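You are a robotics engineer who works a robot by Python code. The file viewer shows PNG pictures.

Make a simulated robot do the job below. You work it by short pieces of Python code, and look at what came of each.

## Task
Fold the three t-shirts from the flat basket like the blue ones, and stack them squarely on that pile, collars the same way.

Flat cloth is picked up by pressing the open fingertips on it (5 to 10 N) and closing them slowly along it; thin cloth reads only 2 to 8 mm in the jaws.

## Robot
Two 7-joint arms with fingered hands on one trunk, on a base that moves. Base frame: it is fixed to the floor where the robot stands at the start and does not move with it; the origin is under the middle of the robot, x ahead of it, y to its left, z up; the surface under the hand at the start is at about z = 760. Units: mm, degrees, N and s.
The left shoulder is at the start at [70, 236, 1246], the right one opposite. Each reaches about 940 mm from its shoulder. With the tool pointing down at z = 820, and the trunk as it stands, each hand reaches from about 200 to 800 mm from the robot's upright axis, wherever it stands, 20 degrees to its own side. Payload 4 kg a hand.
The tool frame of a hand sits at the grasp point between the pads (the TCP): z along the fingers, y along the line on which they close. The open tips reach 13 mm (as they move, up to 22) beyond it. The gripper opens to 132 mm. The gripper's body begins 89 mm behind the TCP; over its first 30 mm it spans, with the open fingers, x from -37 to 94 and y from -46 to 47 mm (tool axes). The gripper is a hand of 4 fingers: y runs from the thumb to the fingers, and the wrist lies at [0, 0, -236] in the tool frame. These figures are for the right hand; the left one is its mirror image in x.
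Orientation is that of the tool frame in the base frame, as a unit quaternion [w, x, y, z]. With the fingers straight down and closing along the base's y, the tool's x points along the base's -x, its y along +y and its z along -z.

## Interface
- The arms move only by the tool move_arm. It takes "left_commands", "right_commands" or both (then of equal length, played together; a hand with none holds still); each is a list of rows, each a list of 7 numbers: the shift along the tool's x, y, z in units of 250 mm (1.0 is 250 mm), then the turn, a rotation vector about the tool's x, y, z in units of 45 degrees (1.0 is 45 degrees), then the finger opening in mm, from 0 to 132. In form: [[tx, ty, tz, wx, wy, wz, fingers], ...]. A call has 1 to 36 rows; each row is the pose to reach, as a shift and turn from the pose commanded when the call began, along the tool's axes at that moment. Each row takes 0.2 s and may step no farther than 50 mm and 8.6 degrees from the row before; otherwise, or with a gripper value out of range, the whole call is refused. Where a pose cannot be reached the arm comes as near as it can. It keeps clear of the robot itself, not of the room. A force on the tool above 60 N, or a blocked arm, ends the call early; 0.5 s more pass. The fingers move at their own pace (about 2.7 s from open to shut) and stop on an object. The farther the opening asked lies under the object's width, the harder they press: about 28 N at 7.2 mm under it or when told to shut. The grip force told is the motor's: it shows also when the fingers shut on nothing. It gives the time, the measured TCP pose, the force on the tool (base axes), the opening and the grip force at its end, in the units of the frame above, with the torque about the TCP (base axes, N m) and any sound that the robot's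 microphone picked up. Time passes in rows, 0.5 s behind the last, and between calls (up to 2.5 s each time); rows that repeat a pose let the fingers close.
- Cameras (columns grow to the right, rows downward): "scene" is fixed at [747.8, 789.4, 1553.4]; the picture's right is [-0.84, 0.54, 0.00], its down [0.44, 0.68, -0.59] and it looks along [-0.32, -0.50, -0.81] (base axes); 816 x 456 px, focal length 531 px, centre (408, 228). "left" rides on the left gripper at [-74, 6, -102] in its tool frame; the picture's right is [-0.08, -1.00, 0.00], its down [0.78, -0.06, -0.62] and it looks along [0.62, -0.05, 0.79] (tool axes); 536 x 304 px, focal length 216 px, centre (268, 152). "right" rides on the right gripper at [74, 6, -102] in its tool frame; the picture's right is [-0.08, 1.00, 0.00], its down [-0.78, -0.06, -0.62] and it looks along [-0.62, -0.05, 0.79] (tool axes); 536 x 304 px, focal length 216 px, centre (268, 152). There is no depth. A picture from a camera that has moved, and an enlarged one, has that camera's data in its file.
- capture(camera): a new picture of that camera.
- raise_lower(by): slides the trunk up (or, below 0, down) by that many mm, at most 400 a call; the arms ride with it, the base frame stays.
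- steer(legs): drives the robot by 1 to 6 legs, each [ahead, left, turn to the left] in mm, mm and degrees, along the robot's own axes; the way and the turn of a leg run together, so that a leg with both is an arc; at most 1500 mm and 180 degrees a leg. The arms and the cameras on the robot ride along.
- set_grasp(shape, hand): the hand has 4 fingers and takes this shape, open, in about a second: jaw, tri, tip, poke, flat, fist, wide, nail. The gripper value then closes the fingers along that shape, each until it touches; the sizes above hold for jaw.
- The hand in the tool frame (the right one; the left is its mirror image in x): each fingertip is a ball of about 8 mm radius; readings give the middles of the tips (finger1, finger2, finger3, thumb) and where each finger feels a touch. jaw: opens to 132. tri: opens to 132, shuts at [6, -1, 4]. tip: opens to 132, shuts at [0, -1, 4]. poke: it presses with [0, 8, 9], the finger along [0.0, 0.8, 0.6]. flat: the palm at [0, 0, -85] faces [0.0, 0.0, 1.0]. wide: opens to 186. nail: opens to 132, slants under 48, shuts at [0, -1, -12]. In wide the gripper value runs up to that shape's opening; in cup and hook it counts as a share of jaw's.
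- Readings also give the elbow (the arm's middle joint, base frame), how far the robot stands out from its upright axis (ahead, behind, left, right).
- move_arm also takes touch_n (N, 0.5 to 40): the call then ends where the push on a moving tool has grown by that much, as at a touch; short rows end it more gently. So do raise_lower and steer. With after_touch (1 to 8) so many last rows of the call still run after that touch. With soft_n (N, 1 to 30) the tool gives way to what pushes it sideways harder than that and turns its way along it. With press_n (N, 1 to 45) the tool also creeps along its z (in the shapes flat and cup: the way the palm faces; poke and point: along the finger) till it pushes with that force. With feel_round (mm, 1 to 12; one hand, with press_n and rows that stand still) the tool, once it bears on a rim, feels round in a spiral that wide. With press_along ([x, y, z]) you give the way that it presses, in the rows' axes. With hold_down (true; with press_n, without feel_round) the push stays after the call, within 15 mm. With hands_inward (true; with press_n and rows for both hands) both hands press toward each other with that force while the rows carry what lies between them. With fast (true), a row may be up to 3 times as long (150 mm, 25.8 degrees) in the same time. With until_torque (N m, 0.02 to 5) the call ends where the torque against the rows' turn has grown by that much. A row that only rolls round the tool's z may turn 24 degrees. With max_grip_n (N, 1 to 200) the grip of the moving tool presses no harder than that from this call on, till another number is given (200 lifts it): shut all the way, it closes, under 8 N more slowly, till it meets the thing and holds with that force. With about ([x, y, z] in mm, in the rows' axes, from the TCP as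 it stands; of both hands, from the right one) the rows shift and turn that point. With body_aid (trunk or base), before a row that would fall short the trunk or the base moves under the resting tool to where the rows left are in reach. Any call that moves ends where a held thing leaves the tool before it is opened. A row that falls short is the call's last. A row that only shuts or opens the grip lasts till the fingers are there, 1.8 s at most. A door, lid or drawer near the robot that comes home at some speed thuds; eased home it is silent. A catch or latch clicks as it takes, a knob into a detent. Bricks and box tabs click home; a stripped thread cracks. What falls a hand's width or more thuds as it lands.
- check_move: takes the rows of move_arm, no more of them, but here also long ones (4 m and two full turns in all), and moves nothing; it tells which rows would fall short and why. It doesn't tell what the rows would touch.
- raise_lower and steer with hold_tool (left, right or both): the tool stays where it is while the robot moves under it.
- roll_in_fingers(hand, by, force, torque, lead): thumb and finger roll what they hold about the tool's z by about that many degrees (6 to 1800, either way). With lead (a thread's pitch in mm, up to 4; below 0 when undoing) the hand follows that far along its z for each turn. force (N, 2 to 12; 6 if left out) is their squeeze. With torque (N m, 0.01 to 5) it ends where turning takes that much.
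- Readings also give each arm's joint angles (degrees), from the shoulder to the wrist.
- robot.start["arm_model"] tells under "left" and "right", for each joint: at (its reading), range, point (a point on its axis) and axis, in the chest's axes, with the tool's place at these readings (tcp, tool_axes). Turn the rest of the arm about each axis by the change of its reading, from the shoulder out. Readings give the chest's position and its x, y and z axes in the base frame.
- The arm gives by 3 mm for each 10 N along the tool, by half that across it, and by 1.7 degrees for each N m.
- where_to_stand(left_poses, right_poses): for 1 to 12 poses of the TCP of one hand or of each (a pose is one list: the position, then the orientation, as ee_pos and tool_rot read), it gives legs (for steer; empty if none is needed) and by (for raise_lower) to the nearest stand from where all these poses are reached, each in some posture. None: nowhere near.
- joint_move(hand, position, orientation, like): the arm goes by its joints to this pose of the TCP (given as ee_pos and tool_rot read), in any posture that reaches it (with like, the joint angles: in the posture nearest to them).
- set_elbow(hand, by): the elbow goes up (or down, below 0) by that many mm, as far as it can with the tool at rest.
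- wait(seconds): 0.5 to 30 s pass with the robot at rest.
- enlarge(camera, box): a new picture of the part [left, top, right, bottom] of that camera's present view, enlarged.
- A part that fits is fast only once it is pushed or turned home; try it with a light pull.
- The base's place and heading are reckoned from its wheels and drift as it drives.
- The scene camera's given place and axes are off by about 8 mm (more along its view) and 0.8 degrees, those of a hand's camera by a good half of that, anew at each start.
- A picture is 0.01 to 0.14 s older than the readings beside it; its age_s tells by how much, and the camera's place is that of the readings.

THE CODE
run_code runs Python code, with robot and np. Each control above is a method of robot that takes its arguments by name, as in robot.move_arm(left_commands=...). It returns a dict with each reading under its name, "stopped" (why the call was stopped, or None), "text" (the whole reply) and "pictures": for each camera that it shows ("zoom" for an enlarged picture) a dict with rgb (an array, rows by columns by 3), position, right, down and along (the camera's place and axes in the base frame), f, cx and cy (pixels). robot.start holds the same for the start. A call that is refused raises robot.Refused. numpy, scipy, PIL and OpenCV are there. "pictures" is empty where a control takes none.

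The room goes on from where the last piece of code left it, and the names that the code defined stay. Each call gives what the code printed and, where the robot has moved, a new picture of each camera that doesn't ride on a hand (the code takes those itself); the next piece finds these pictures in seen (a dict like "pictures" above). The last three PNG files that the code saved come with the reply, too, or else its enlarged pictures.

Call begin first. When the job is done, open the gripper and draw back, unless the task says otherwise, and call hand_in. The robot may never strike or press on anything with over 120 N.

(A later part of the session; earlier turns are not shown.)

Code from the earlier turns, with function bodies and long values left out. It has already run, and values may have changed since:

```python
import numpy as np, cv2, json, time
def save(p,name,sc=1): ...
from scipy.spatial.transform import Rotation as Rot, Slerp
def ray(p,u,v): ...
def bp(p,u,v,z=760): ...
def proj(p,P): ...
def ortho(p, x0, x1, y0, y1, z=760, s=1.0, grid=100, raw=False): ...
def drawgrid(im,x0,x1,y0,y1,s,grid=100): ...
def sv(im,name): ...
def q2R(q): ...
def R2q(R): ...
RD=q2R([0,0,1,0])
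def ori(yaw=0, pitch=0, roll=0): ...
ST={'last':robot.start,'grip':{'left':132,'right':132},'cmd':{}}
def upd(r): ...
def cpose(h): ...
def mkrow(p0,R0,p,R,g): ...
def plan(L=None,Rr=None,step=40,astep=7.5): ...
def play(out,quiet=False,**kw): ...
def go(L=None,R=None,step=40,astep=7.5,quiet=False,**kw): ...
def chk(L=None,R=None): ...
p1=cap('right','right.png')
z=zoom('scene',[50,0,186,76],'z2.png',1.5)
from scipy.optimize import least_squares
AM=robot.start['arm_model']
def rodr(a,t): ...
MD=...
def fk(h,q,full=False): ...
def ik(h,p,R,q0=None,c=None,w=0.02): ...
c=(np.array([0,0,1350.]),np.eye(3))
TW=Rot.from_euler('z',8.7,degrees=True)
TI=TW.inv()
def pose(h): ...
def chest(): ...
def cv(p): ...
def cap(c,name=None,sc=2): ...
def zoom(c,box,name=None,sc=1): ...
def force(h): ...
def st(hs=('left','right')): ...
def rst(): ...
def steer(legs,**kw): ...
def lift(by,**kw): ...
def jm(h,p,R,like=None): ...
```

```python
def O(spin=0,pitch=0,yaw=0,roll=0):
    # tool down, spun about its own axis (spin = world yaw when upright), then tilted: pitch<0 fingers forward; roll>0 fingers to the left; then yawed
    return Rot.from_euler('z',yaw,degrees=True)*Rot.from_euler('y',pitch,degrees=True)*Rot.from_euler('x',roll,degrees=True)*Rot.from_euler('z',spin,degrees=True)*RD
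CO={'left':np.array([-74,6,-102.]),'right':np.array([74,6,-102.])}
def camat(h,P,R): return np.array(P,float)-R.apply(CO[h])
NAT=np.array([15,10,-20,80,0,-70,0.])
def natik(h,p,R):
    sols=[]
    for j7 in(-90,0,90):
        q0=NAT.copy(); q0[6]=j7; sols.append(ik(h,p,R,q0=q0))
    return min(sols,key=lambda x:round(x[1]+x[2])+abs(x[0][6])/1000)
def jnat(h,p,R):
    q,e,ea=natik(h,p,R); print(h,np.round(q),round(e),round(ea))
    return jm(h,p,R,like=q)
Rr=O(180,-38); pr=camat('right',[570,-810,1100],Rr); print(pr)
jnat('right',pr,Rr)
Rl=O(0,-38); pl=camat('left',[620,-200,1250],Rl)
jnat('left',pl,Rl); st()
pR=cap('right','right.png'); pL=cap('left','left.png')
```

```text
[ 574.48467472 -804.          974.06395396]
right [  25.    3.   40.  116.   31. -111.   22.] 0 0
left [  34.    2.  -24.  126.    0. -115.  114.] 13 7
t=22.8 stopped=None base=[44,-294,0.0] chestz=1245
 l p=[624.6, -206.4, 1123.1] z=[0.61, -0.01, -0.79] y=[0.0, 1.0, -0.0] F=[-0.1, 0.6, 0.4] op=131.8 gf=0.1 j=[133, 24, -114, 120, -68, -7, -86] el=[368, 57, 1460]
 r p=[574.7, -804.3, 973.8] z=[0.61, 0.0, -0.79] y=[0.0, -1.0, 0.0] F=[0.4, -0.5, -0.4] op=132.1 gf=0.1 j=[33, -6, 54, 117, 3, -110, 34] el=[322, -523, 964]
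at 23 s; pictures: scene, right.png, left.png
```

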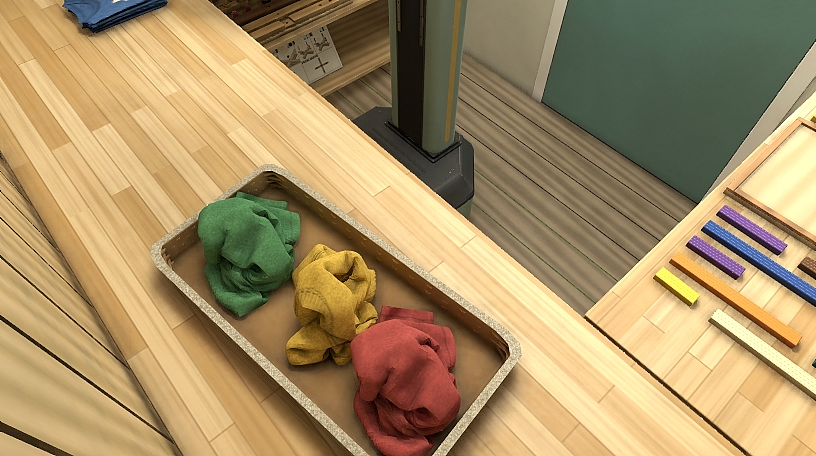

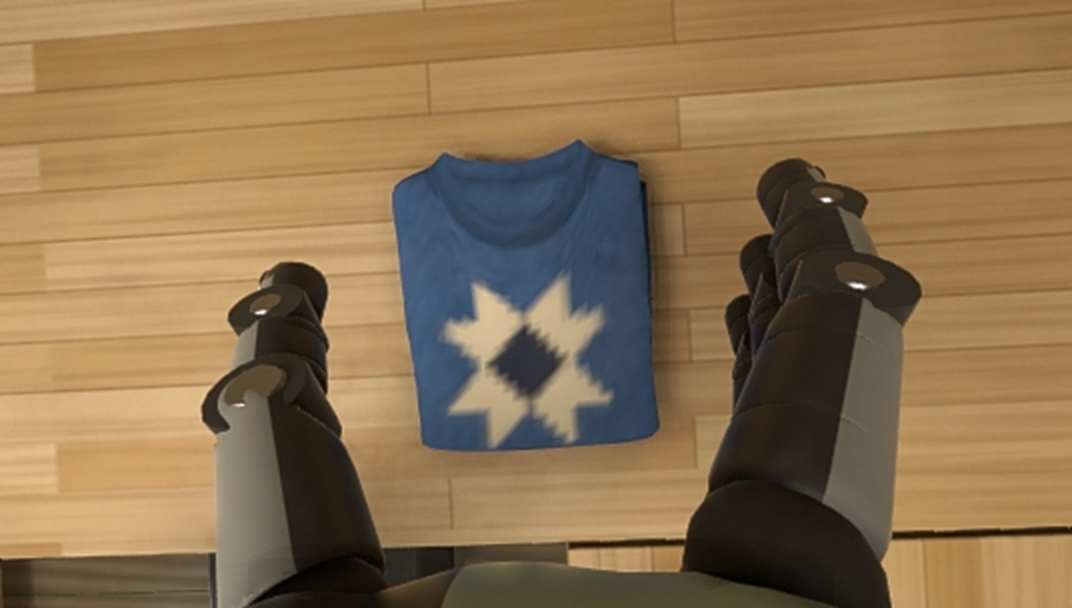

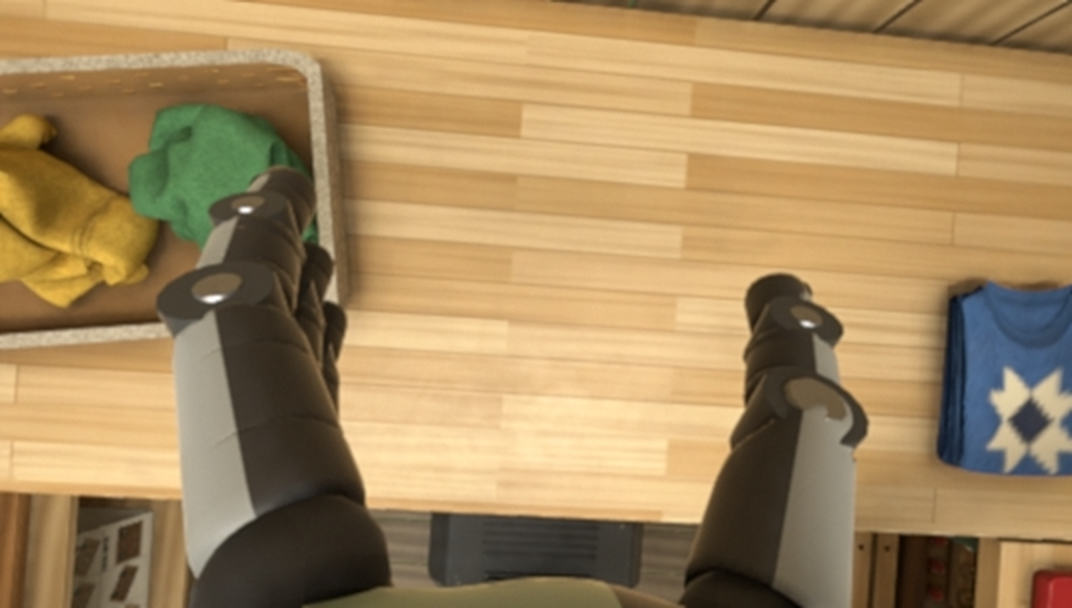

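```python
def tri(obs):
    A=np.zeros((3,3));b=np.zeros(3)
    for p,u,v in obs:
        d=ray(p,u,v); d/=np.linalg.norm(d); M=np.eye(3)-np.outer(d,d); A+=M; b+=M@p['position']
    X=np.linalg.solve(A,b)
    return X,[np.round(proj(p,X)[0]-[u,v],1).tolist() for p,u,v in obs]
print('centre',tri([(pR,527/2,361/2),(pL,1029/2,417/2),(cv(p1),467/2,342/2)]))
print('collar L',tri([(pR,443/2,153/2),(pL,988/2,283/2),(cv(p1),570/2,365/2)]))
z=zoom('right',[160,55,380,240]); PILE0=z
sv(ortho(z,440,760,-980,-660,z=792,s=2.5,grid=50),'o.png')
Rr=O(180,-50,-15); 
r=go(R=[(camat('right',[480,-650,960],O(180,-55,-45)),O(180,-55,-45))]); st(['right'])
pR2=cap('right','right.png')
```

```text
centre (array([ 526.832357  , -790.71754345,  791.55966288]), [[1.3, 2.6], [0.2, -0.4], [1.2, -0.1]])
collar L (array([ 677.76348288, -738.25818265,  788.62234603]), [[1.1, 4.2], [1.3, -1.3], [1.0, 0.2]])
!! right off by 111.5 27.3
STOP: None | clock: 25.4
left_ee_pos: [648.4, -108.8, 1123.5]
left_tool_rot: [0.324, -0.071, 0.943, 0.022]
left_force: [0.4, 0.9, 0.2]
left_ft_torque: [0.0, 0.05, -0.05]
left_opening: 131.8
left_gripper_force: 0.1
left_shape: jaw
left_fingertips: [[-23.8, 74.4, 4.8], [-0.1, 74.3, 4.8], [22.9, 74.0, 5.0], [-0.5, -76.0, 4.0]]
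left_joint angles: [132.7, 24.1, -114.0, 119.6, -68.5, -7.0, -86.5]
left_elbow: [354.9, 112.2, 1460.3]
right_ee_pos: [655.5, -657.6, 916.2]
right_tool_rot: [0.049, 0.92, -0.081, 0.381]
ri
t=25.4 stopped=None base=[44,-294,0.0] chestz=1245
 r p=[548.5, -749.2, 916.2] z=[0.66, -0.25, -0.71] y=[-0.33, -0.94, 0.03] F=[-0.1, 0.4, 0.4] op=132.1 gf=0.0 j=[7, -11, 27, 129, 43, -83, 32] el=[184, -482, 906]
at 25 s; pictures: scene, o.png, right.png
```

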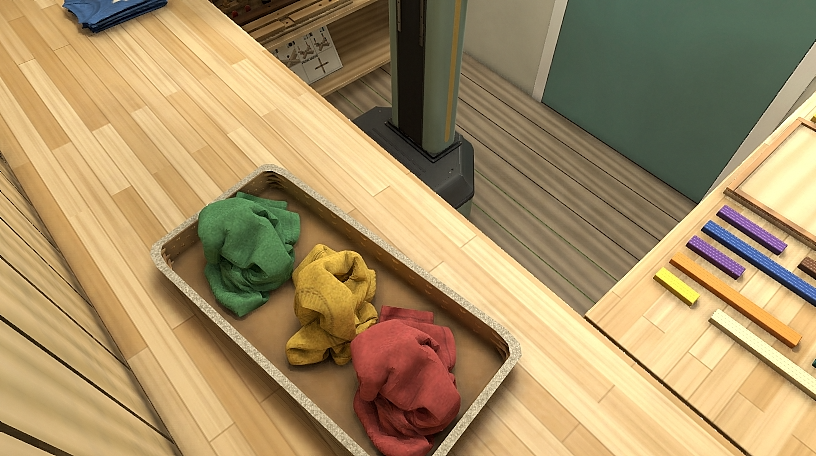

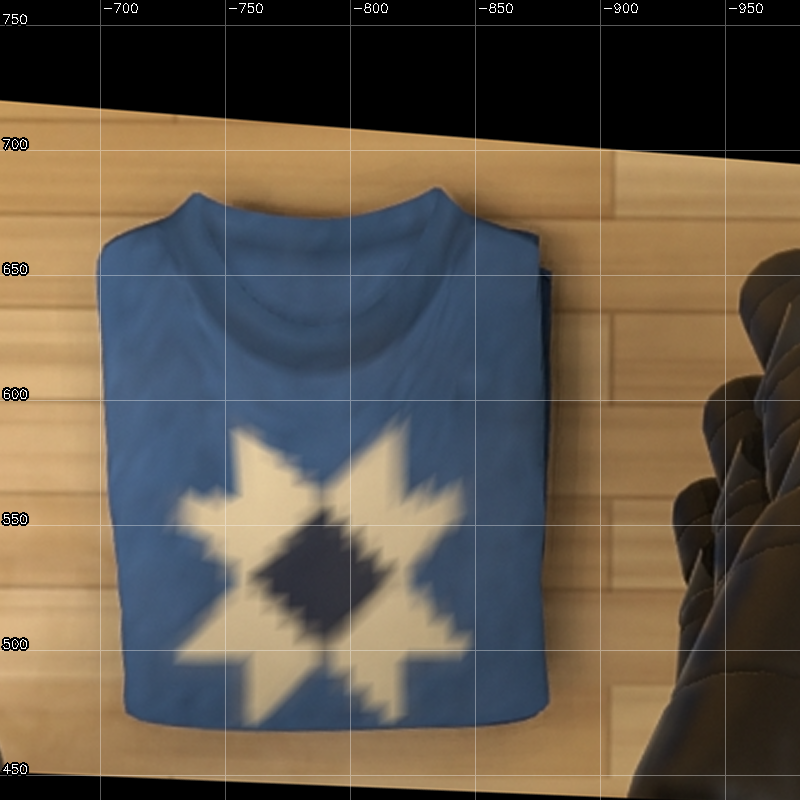

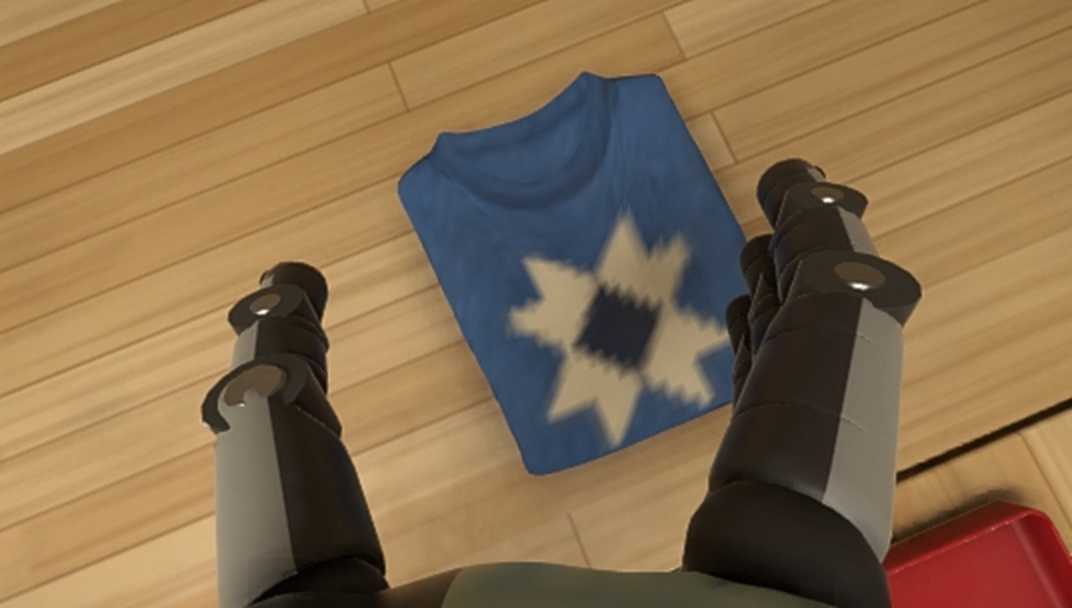

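```python
def valid(out):
    # check a planned path with the robot's own checker (first 36 rows, subsampled)
    n=len(next(iter(out.values()))); idx=np.unique(np.round(np.linspace(0,n-1,min(n,12))).astype(int))
    a={h+'_commands':[mkrow(*cpose(h),*out[h][i]) for i in idx] for h in out}
    r=robot.check_move(**a); return r
r=valid(plan(None,[([600,-620,1000],O(180,-38))])); print(r)
r=valid(plan(None,[([300,-500,900],O(180,-60))])); print(r)
z=zoom('scene',[150,170,350,330],'z.png',1.5)
```

```text
{'stopped': None, 'text': 'every row is in reach\nright fingertips at the last pose, as now bent (base frame): [[720.0, -591.0, 1011.0], [702.0, -594.0, 997.0], [684.0, -597.0, 983.0], [679.0, -447.0, 998.0]]', 'every row is in reach': '', 'right fingertips at the last pose, as now bent (base frame)': [[720.0, -591.0, 1011.0], [702.0, -594.0, 997.0], [684.0, -597.0, 983.0], [679.0, -447.0, 998.0]], 'pictures': {}}
{'stopped': None, 'text': "right hand would fall short: row 2, 3, 4, 5, 6, 7, 8, 9 (row 2: the arm would meet the robot's body; short by 27.0 mm and 2.0 degrees; the last pose is in reach with the trunk moved by 50.0 mm; with body_aid the robot looks for a place from which the rows are in reach)\nright fingertips at the last pose, as now bent (base frame): [[400.0, -519.0, 918.0], [389.0, -521.0, 898.0], [377.0, -522.0, 878.0], [365.0, -374.0, 898.0]]", 'right hand would fall short': "row 2, 3, 4, 5, 6, 7, 8, 9 (row 2: the arm would meet the robot's body; short by 27.0 mm and 2.0 degrees; the last pose is in reach with the trunk moved by 50.0 mm; with body_aid the robot looks for a place from which the rows are in reach)", 'right fingertips at the last pose, as now bent (base frame)': [[400.0, -519.0, 918.0], [389.0, -521.0, 898.0], [377.0, -522.0, 878.0], [365.0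, -374.0, 898.0]], 'pictures': {}}
at 25 s; pictures: scene, z.png
```

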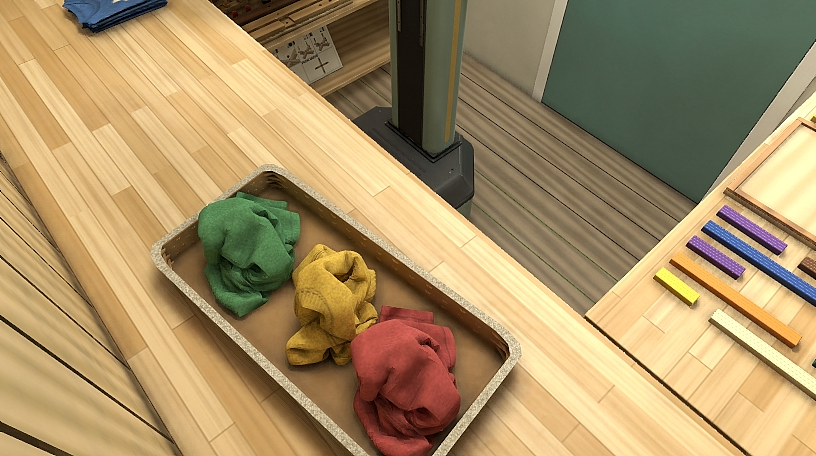

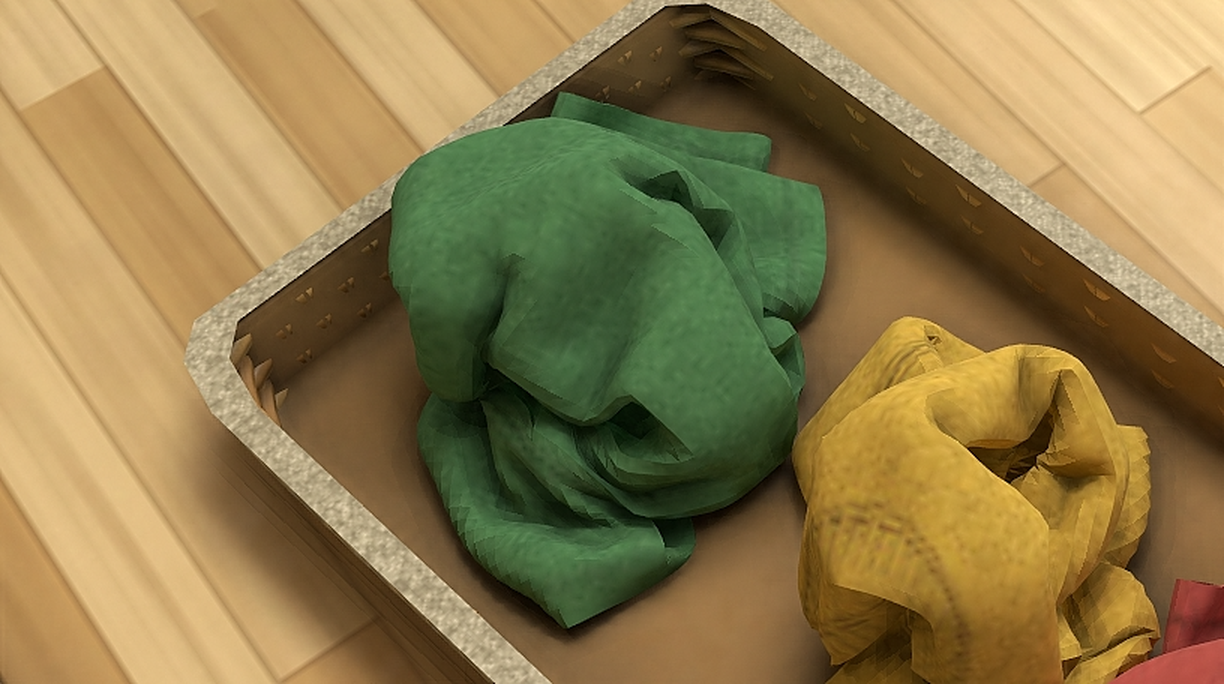

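```python
class Short(Exception): pass
def go(L=None,R=None,step=40,astep=7.5,quiet=False,check=True,**kw):
    out=plan(L,R,step,astep)
    if check:
        r=valid(out)
        if 'every row is in reach' not in r['text']:
            raise Short(r['text'].split('\n')[0][:400]+' || '+' '.join(l[:400] for l in r['text'].split('\n')[1:] if 'fall short' in l))
    r=play(out,quiet=True,**kw)
    if r.get('bad') and not quiet:
        print('STOP:',r['stopped'],[l for l in r['text'].split('\n') if 'short' in l or 'sound' in l])
    for l in r['text'].split('\n'):
        if 'sound' in l or 'heard' in l: print(l)
    return r
go(R=[([600,-620,1000],O(180,-38))])
lift(80)
Rl=O(0,-38); jnat('left',camat('left',[690,100,1100],Rl),Rl); st()
pL=cap('left'); z=zoom('left',[170,70,370,240],'z.png',2)
S=cap('scene')
sv(ortho(z,560,860,-50,300,z=810,s=2.5,grid=50),'o.png')
```

```text
left [ 26.  -9.  26. 102.  35. -86.  28.] 0 0
t=34.2 stopped=None base=[44,-294,0.0] chestz=1325
 l p=[694.1, 94.0, 973.2] z=[0.62, -0.0, -0.79] y=[0.0, 1.0, -0.0] F=[0.4, 0.4, -0.4] op=131.8 gf=0.0 j=[25, -9, 26, 103, 32, -86, 30] el=[287, -99, 1024]
 r p=[601.9, -620.1, 1080.5] z=[0.62, 0.0, -0.79] y=[-0.0, -1.0, -0.01] F=[0.0, -0.4, -0.1] op=132.1 gf=0.0 j=[14, 12, 2, 130, 38, -109, 56] el=[227, -601, 1003]
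at 34 s; pictures: scene, z.png, o.png
```

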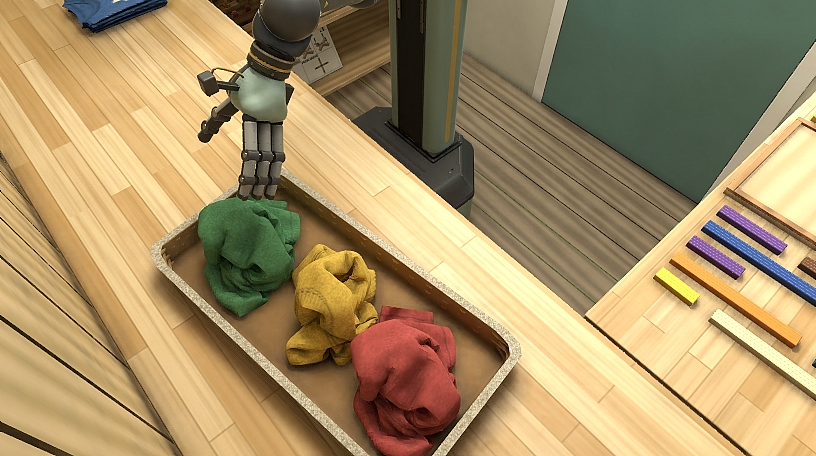

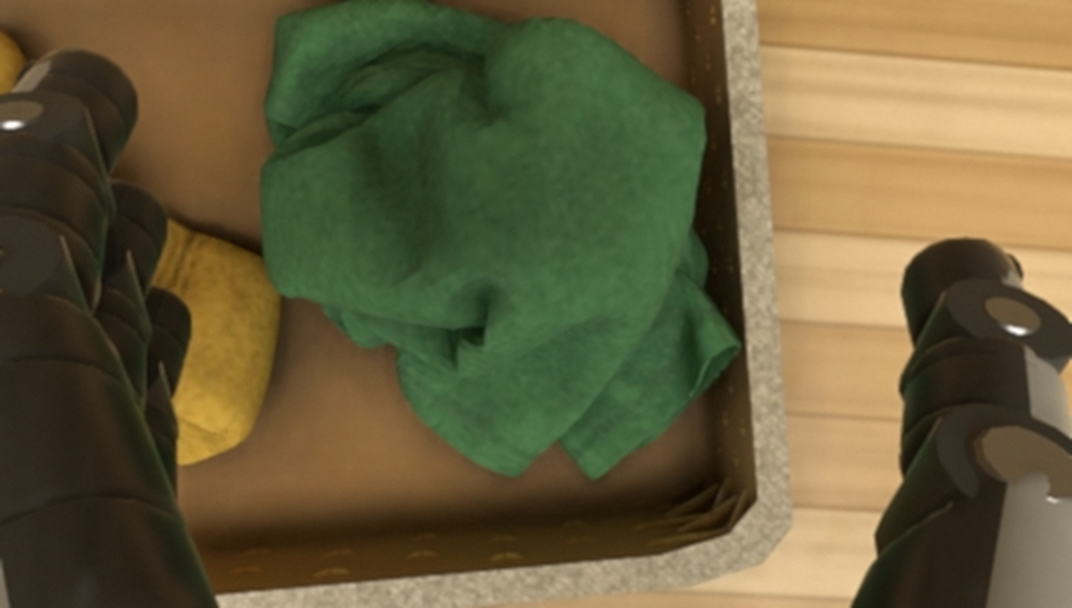

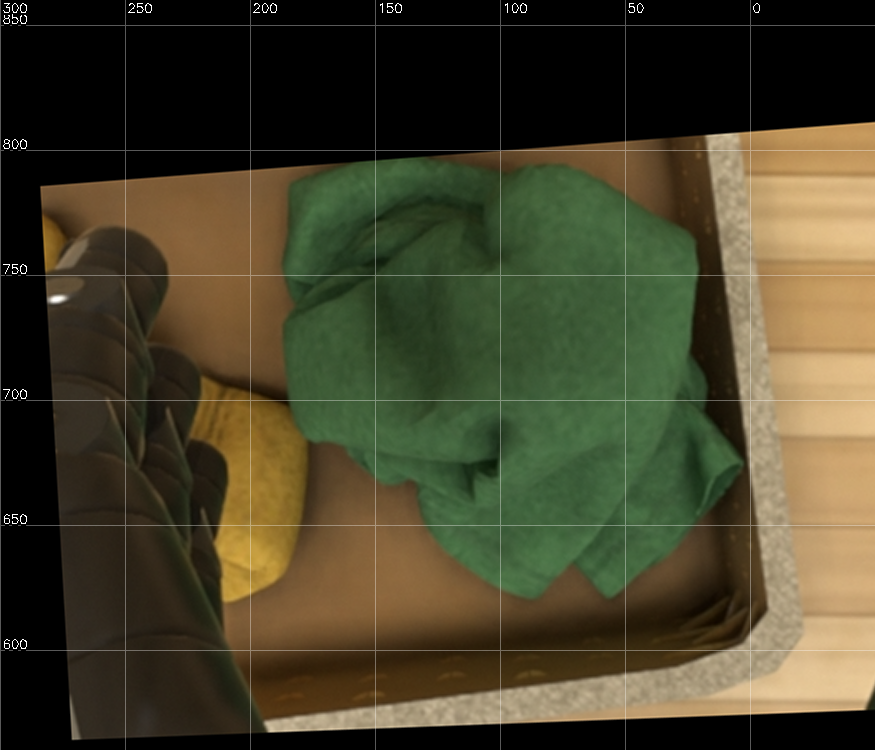

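```python
zs=zoom('scene',[150,170,350,330])
print('corner',tri([(z,520/2,474/2),(zs,822/1.5,186/1.5)]))
print('sleeve',tri([(z,592/2,478/2),(zs,769/1.5,135/1.5)]))
print('sleeve2',tri([(z,738/2,347/2),(zs,560/1.5,94/1.5)]))
print('dent',tri([(z,480/2,325/2),(zs,675/1.5,185/1.5)]))
print('rim',tri([(z,775/2,550/2),(zs,700/1.5,-8/1.5)]))
def shape(h,s):
    r=upd(robot.set_grasp(shape=s,hand=h)); ST['grip'][h]=132; return r
def grip(L=None,R=None,n=1,**kw):
    out={}
    for h,g in(('left',L),('right',R)):
        if g is not None: out[h]=[(*cpose(h),g)]*n
    return play(out,quiet=True,**kw)
shape('left','tip')
for g in(132,80,50,30,10,0):
    r=grip(L=g); print(g,r['clock'],r['left_opening'],r['left_fingertips'],r['left_gripper_force'])
    if g==50: zoom('scene',[170,40,330,220],'z.png',1.5); cap('left','left.png')
grip(L=50)
```

```text
corner (array([613.32988867,  82.28098118, 772.54375198]), [[0.1, -0.5], [0.6, -0.4]])
sleeve (array([617.26026127,  53.08248875, 784.90901018]), [[0.3, -2.2], [2.2, -1.5]])
sleeve2 (array([678.87003345,   4.95887138, 818.42963514]), [[2.3, -5.8], [7.4, -2.0]])
dent (array([679.72711322, 101.83889199, 849.49302826]), [[0.5, -1.7], [1.9, -0.8]])
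rim (array([601.1550332 , -14.51356633, 811.17377877]), [[-0.0, -4.9], [4.2, -3.5]])
132 35.4 131.8 [[-23.3, 102.4, -11.9], [-0.1, 74.3, 4.8], [23.5, 101.7, -11.7], [-0.5, -76.0, 4.0]] 0.0
80 37.2 77.2 [[-23.3, 102.4, -11.9], [-0.4, 46.0, 4.7], [23.5, 101.7, -11.7], [-0.6, -48.5, 3.2]] 0.1
50 38.5 49.6 [[-23.3, 102.4, -11.9], [-0.6, 31.3, 4.6], [23.5, 101.7, -11.7], [0.6, -34.9, 3.3]] 0.0
30 39.9 30.4 [[-23.3, 99.6, -9.8], [0.3, 22.0, 5.4], [23.2, 100.6, -10.0], [-0.5, -23.9, 3.7]] 0.1
10 41.6 9.0 [[-23.3, 99.6, -9.8], [-0.3, 12.2, 5.4], [23.4, 102.1, -11.8], [-1.0, -14.5, 3.8]] 0.1
0 42.5 0.1 [[-23.1, 100.6, -11.1], [-0.7, 5.0, 4.5], [22.7, 101.5, -11.1], [0.1, -7.6, 4.5]] 27.8
at 44 s; pictures: scene, z.png, left.png
```

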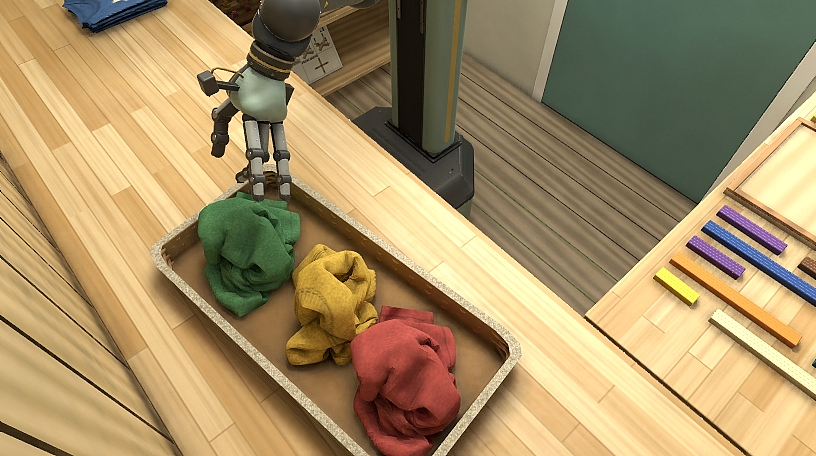

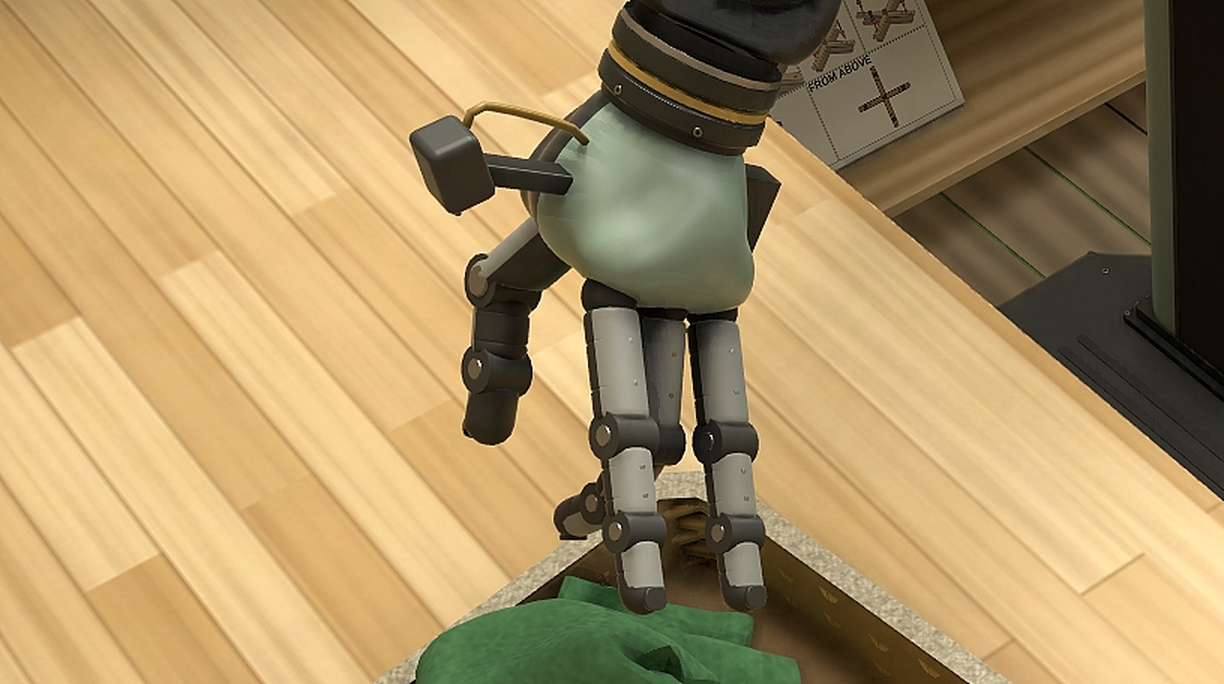

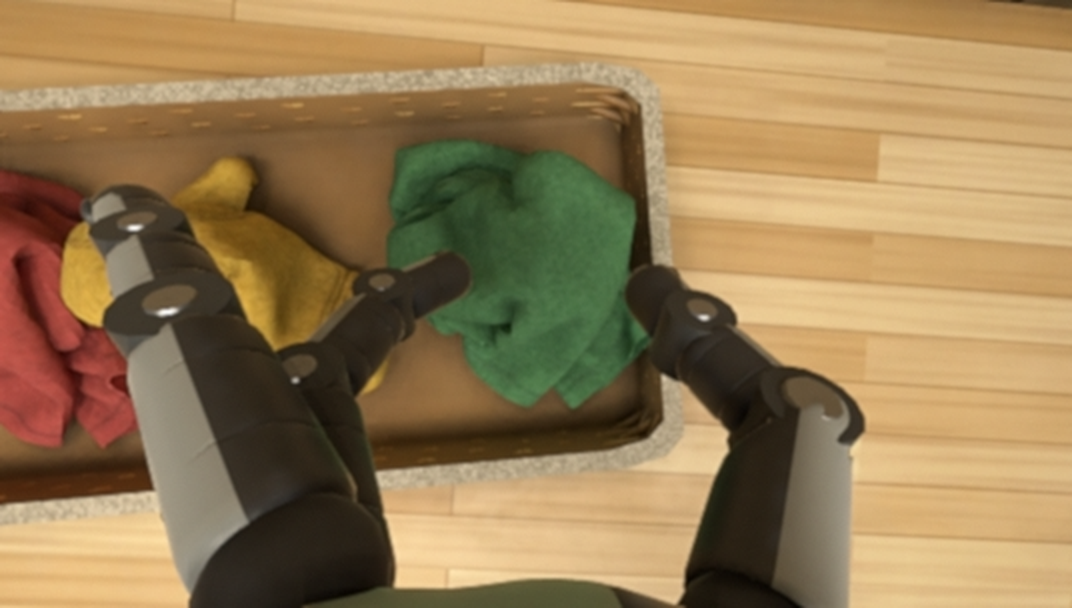

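```python
shape('left','jaw'); grip(L=36)
go(L=[([636,98,900],O(0,0)),([636,98,850],None)]); st(['left'])
cap('left','left.png'); zoom('scene',[170,90,370,290],'z.png',1.2)
```

```text
t=50.2 stopped=None base=[44,-294,0.0] chestz=1326
 l p=[637.2, 96.0, 851.1] z=[0.0, 0.0, -1.0] y=[-0.0, 1.0, 0.0] F=[-0.0, 0.6, -0.8] op=36.7 gf=0.2 j=[27, 11, 3, 75, 34, -105, 50] el=[299, 11, 1037]
at 50 s; pictures: scene, left.png, z.png
```

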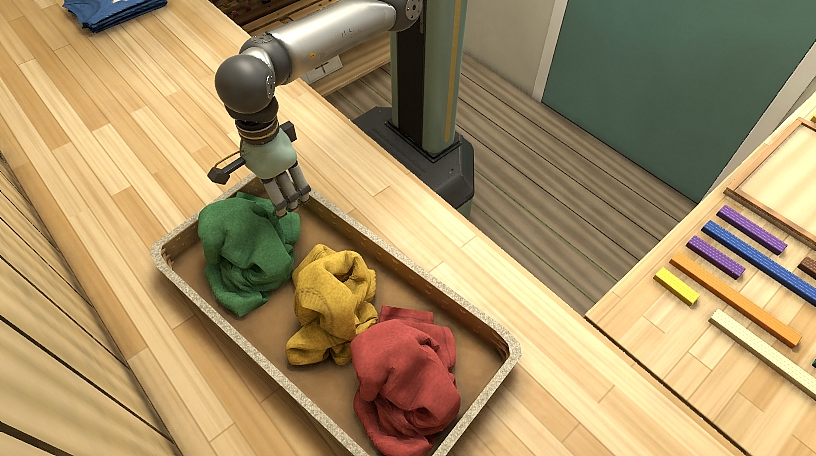

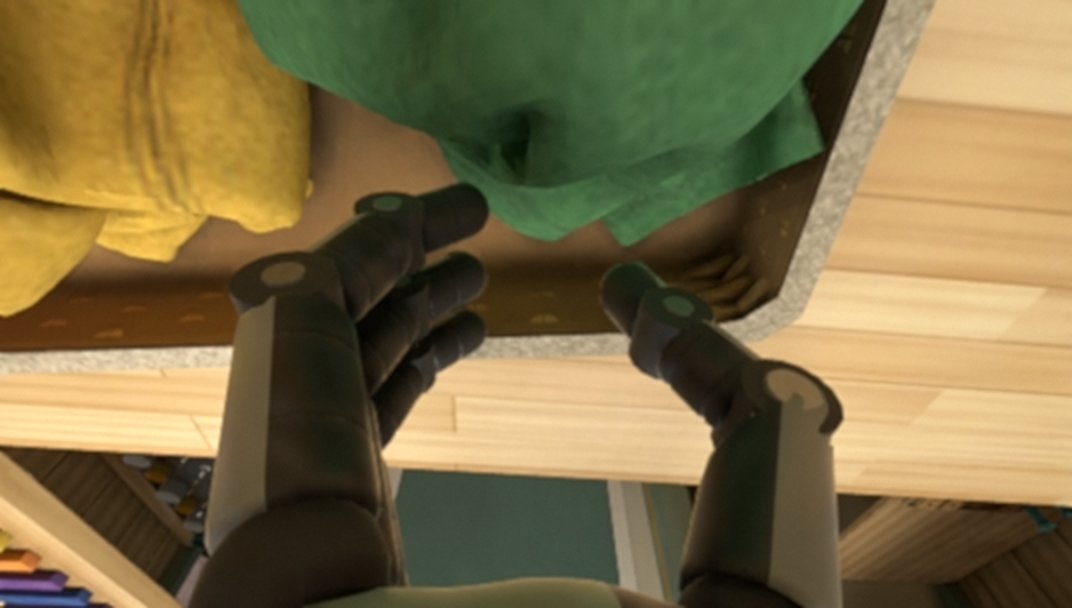

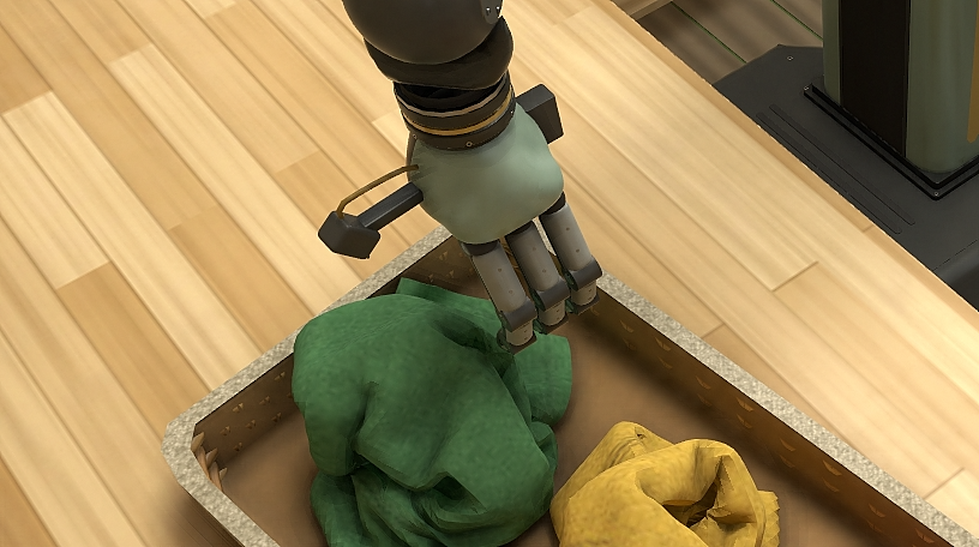

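```python
t0=time.time()
go(L=[([632,98,810],O(0,0))])
r=go(L=[([632,98,765],O(0,0))],step=5,touch_n=4); st(['left']); print(r['stopped'])
print([l for l in r['text'].split('\n') if 'touch' in l or 'feel' in l])
cap('left','left.png')
print(time.time()-t0)
```

```text
STOP: stopped in row 8 (left hand): the force on the tool changed by as much as was asked; the commanded pose now lies on the row's line, as far along as the tool got []
t=53.3 stopped=stopped in row 8 (left hand): the force on the tool changed by as much as was asked; the commanded pose now lies on the row's line, as far along as the tool got base=[44,-294,0.0] chestz=1326
 l p=[633.6, 96.5, 784.4] z=[0.0, 0.0, -1.0] y=[-0.0, 1.0, 0.0] F=[-0.1, -0.3, 2.9] op=35.0 gf=0.2 j=[26, 7, 9, 66, 32, -94, 47] el=[298, -12, 1027]
stopped in row 8 (left hand): the force on the tool changed by as much as was asked; the commanded pose now lies on the row's line, as far along as the tool got
[]
21.778141736984253
at 53 s; pictures: scene, left.png
```

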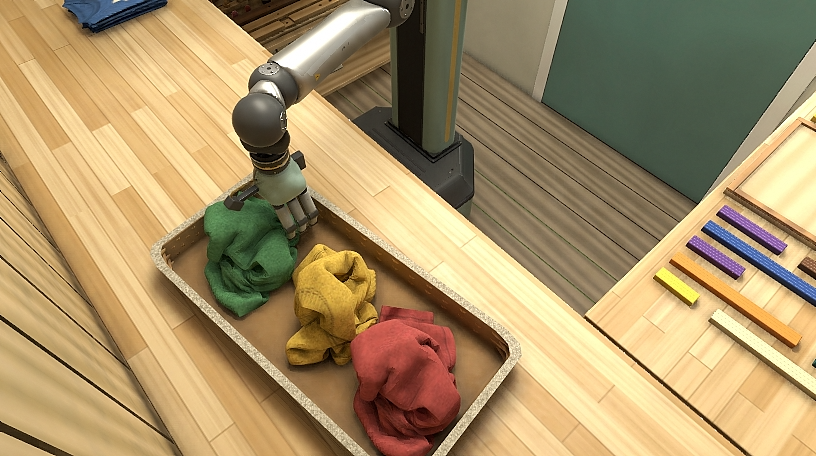

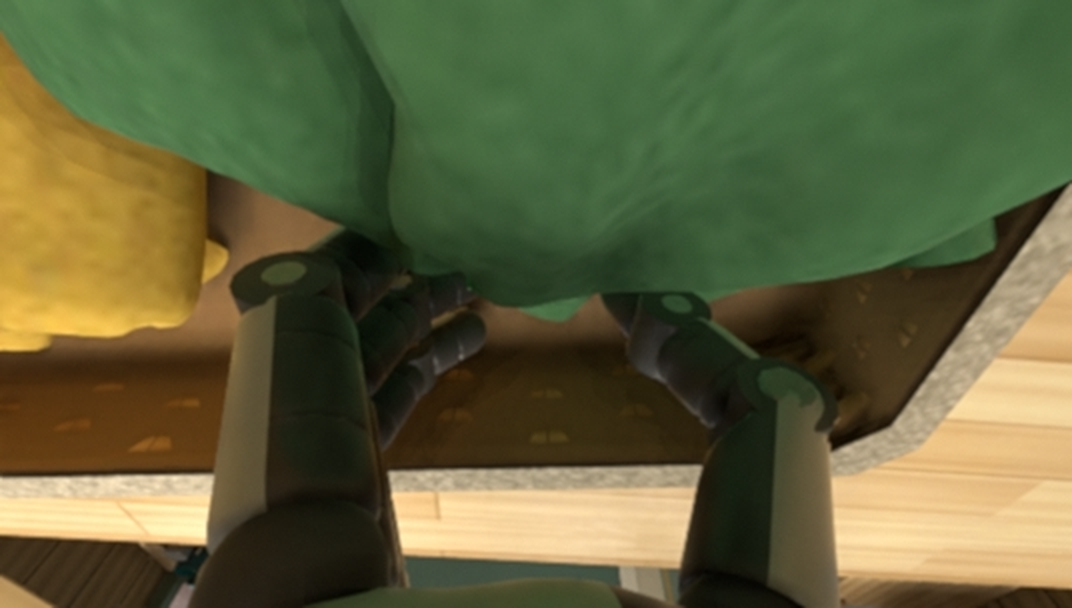

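```python
def pinch(hs,press=6,rate=5,n0=2):
    hs=[hs] if isinstance(hs,str) else hs
    g0=max(ST['grip'][h] for h in hs); n=int(np.ceil(g0/rate))
    out={h:[(*cpose(h),ST['grip'][h])]*n0+[(*cpose(h),ST['grip'][h]*(1-(i+1)/n)) for i in range(n)]+[(*cpose(h),0)]*3 for h in hs}
    return play(out,quiet=True,press_n=press)
t0=time.time()
r=pinch('left'); st(['left'])
print([l for l in r['text'].split('\n') if 'touch' in l or 'feel' in l or 'tips' in l])
p,R=pose('left')
go(L=[(p+[0,0,40],O(0,0))],step=10)
go(L=[(p+[0,0,130],O(0,0))],step=25); st(['left'])
cap('left','left.png'); print(time.time()-t0)
```

```text
t=57.7 stopped=None base=[44,-294,0.0] chestz=1325
 l p=[632.7, 96.1, 778.7] z=[-0.0, 0.0, -1.0] y=[-0.01, 1.0, 0.0] F=[-0.3, -1.8, 8.0] op=1.7 gf=27.9 j=[26, 7, 10, 65, 32, -93, 47] el=[298, -14, 1029]
['left_fingertips: [[-22.6, -0.7, -0.1], [0.2, 14.4, 5.8], [23.3, -4.2, -1.0], [-0.1, 0.1, -1.7]]', 'left_touch: [-, [0.2, 13.7, 15.9], -, -]', 'right_fingertips: [[22.8, 74.6, 4.3], [-0.3, 74.5, 4.7], [-24.2, 73.7, 5.6], [-0.2, -75.3, 4.1]]']
t=60.5 stopped=None base=[44,-294,0.0] chestz=1326
 l p=[633.3, 98.4, 905.3] z=[-0.0, 0.0, -1.0] y=[-0.01, 1.0, 0.0] F=[-0.5, 0.9, 0.2] op=0.3 gf=27.7 j=[28, 15, 0, 82, 34, -114, 51] el=[301, 33, 1045]
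94.7139060497284
at 61 s; pictures: scene, left.png
```

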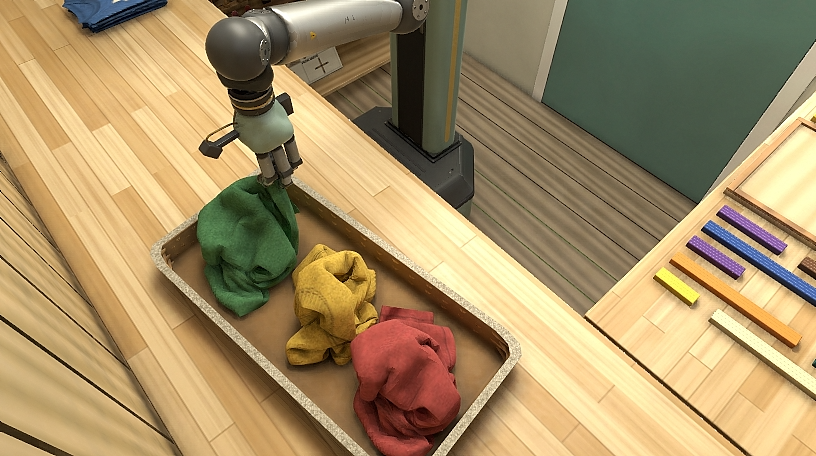

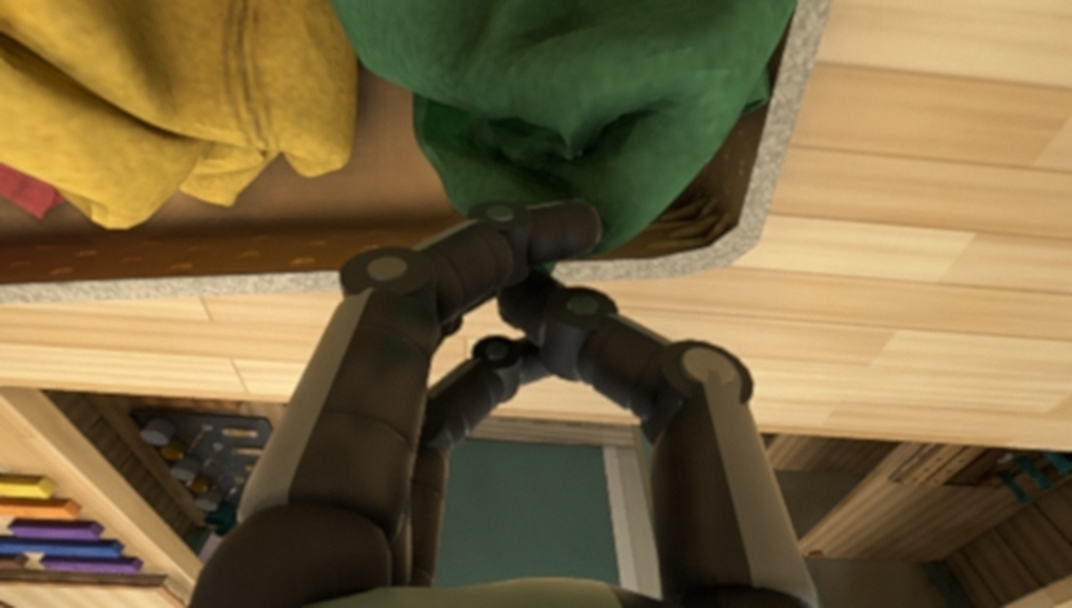

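```python
t0=time.time()
r=go(L=[([660,80,1000],O(0,-30)),([660,60,1150],O(0,-70))],R=[([580,-560,1130],O(180,-70,15)),([560,-480,1280],O(180,-105,35))]); st()
cap('right','right.png'); print(time.time()-t0)
```

```text
Traceback (most recent call last):
  File "code15", line 3, in <module>
    r=go(L=[([660,80,1000],O(0,-30)),([660,60,1150],O(0,-70))],R=[([580,-560,1130],O(180,-70,15)),([560,-480,1280],O(180,-105,35))]); st()
  File "code10", line 8, in go
    raise Short(r['text'].split('\n')[0][:400]+' || '+' '.join(l[:400] for l in r['text'].split('\n')[1:] if 'fall short' in l))
Short: left hand would fall short: row 9, 10, 11 (row 9: the arm would meet the robot's body; short by 23.0 mm and 6.0 degrees; another posture of the arm reaches the last pose; with body_aid the robot looks for a place from which the rows are in reach) || right hand would fall short: row 5, 6, 7, 8, 9, 10, 11 (row 5: the arm would meet the robot's body; short by 16.0 mm and 7.0 degrees; another posture of the arm reaches the last pose; with body_aid the robot looks for a place from which the rows are in reach)
at 61 s; pictures: scene
```

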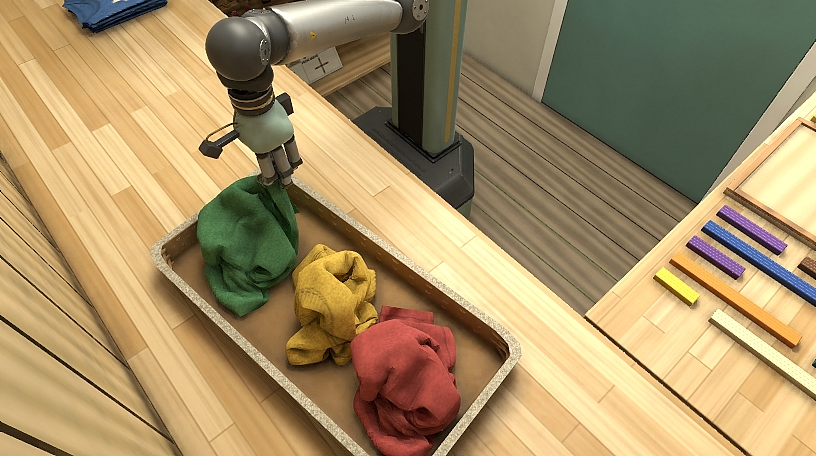

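```python
for h in MD: MD[h]['rg'][3,1]=129
t0=time.time()
lift(130)
r=go(L=[([700,80,1120],O(0,-30)),([730,60,1250],O(0,-60))],R=[([660,-600,1230],O(180,-60,10)),([700,-560,1280],O(180,-90,35))]); st()
cap('right','right.png'); print(time.time()-t0)
```

```text
Traceback (most recent call last):
  File "code16", line 5, in <module>
    r=go(L=[([700,80,1120],O(0,-30)),([730,60,1250],O(0,-60))],R=[([660,-600,1230],O(180,-60,10)),([700,-560,1280],O(180,-90,35))]); st()
  File "code10", line 8, in go
    raise Short(r['text'].split('\n')[0][:400]+' || '+' '.join(l[:400] for l in r['text'].split('\n')[1:] if 'fall short' in l))
Short: left hand would fall short: row 10, 11 (row 10: the arm would meet the robot's body; short by 17.0 mm and 4.0 degrees; another posture of the arm reaches the last pose; with body_aid the robot looks for a place from which the rows are in reach) || right hand would fall short: row 5, 6, 7, 8, 9, 10, 11 (row 5: the arm would meet the robot's body; short by 7.0 mm and 2.0 degrees; another posture of the arm reaches the last pose; with body_aid the robot looks for a place from which the rows are in reach)
at 63 s; pictures: scene
```

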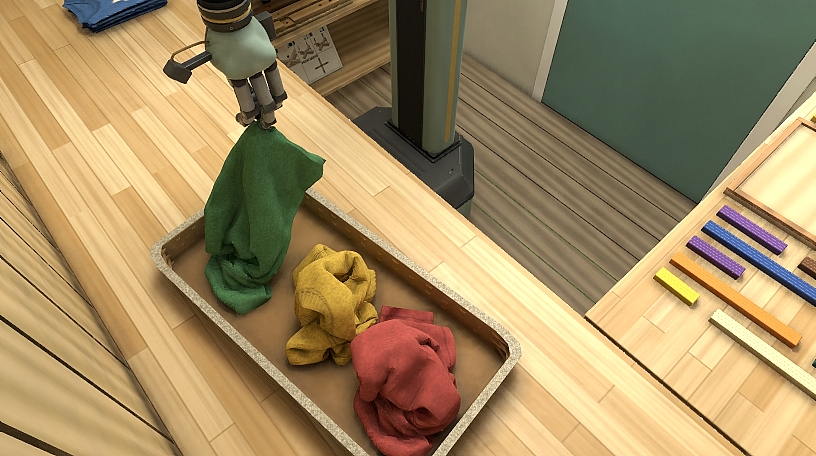

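```python
st()
def ok(L=None,R=None):
    r=valid(plan(L,R)); t=r['text']
    return 'ok' if 'every row is in reach' in t else ' | '.join(l[:170] for l in t.split('\n') if 'fall short' in l)
t0=time.time()
for P,pit in(([730,60,1250],-60),([730,60,1250],-45),([780,60,1250],-60),([780,60,1400],-60),([730,60,1400],-75),([780,60,1400],-90),([700,60,1350],-45),([700,0,1350],-60)):
    print(P,pit,np.round(ik('left',P,O(0,pit))[0]),ok(L=[([700,80,1120],O(0,-30)),(P,O(0,pit))]))
print(time.time()-t0)
```

```text
t=62.9 stopped=None base=[44,-294,0.0] chestz=1453
 l p=[634.2, 99.7, 1035.0] z=[-0.0, 0.0, -1.0] y=[-0.01, 1.0, 0.0] F=[-0.4, 0.6, 0.1] op=0.3 gf=27.9 j=[28, 15, 1, 82, 33, -115, 52] el=[300, 34, 1174]
 r p=[602.1, -620.2, 1209.2] z=[0.62, 0.0, -0.79] y=[-0.0, -1.0, -0.0] F=[-0.7, 0.7, -0.2] op=132.1 gf=0.2 j=[14, 12, 2, 130, 38, -110, 57] el=[232, -604, 1134]
[730, 60, 1250] -60 [ 33. -18.  42. 114. -35. -80.  80.] left hand would fall short: row 8, 9 (row 8: the arm would meet the robot's body; short by 6.0 mm and 1.0 degrees; another posture of the arm reaches the last pose; with 
[730, 60, 1250] -45 [ 33.   3.   9. 107.  41. -97.  41.] ok
[780, 60, 1250] -60 [ 33.  -9.  32. 104. -27. -74.  84.] ok
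[780, 60, 1400] -60 [ 49.  -0.  12. 103.  41. -93.  37.] ok
[730, 60, 1400] -75 [ 55. -23.  33. 117.  71. -82. -19.] left hand would fall short: row 11, 12 (row 11: the arm would meet the robot's body; short by 12.0 mm and 2.0 degrees; another posture of the arm reaches the last pose; w
[780, 60, 1400] -90 [131. -11. 143. 110.  41. -65. -93.] ok
[700, 60, 1350] -45 [  40.    9.    8.  113.   26. -112.   58.] ok
[700, 0, 1350] -60 [ 32.   7.  -4. 123.  48. -96.  49.] ok
3.8362956047058105
at 63 s; pictures: scene
```

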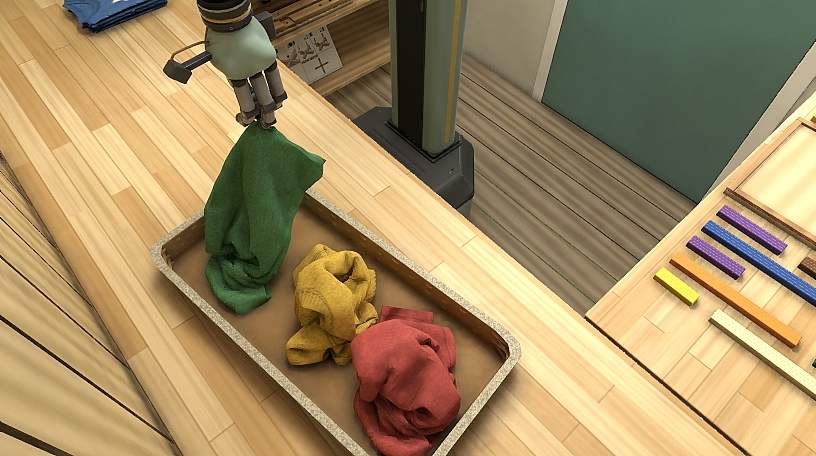

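```python
for P,R in(([720,-560,1330],O(180,-90,35)),([680,-500,1330],O(180,-90,50)),([780,-560,1350],O(180,-100,20)),([650,-450,1330],O(180,-80,60))):
    print(P,np.round(ik('right',P,R)[0]),ok(R=[([660,-570,1250],O(180,-50,20)),(P,R)]))
```

```text
[720, -560, 1330] [  54.  -23.   47.  105.   79. -115.  -50.] right hand would fall short: row 8, 9, 10 (row 8: the arm would meet the robot's body; short by 15.0 mm and 6.0 degrees; another posture of the arm reaches the last pose;
[680, -500, 1330] [  40.  -23.   23.  117.   81. -115.  -36.] right hand would fall short: row 7, 8, 9, 10, 11 (row 7: the arm would meet the robot's body; short by 11.0 mm and 5.0 degrees; another posture of the arm reaches the las
[780, -560, 1350] [ 21.   7.  19. 103. -42. -17. 112.] right hand would fall short: row 7, 8, 9, 10, 11 (row 7: the arm would meet the robot's body; short by 22.0 mm and 7.0 degrees; another posture of the arm reaches the las
[650, -450, 1330] [  33.  -23.   11.  123.   71. -115.  -23.] right hand would fall short: row 6, 7, 8, 9, 10, 11 (row 6: the arm would meet the robot's body; short by 4.0 mm and 1.0 degrees; another posture of the arm reaches the l
at 63 s; pictures: scene
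```

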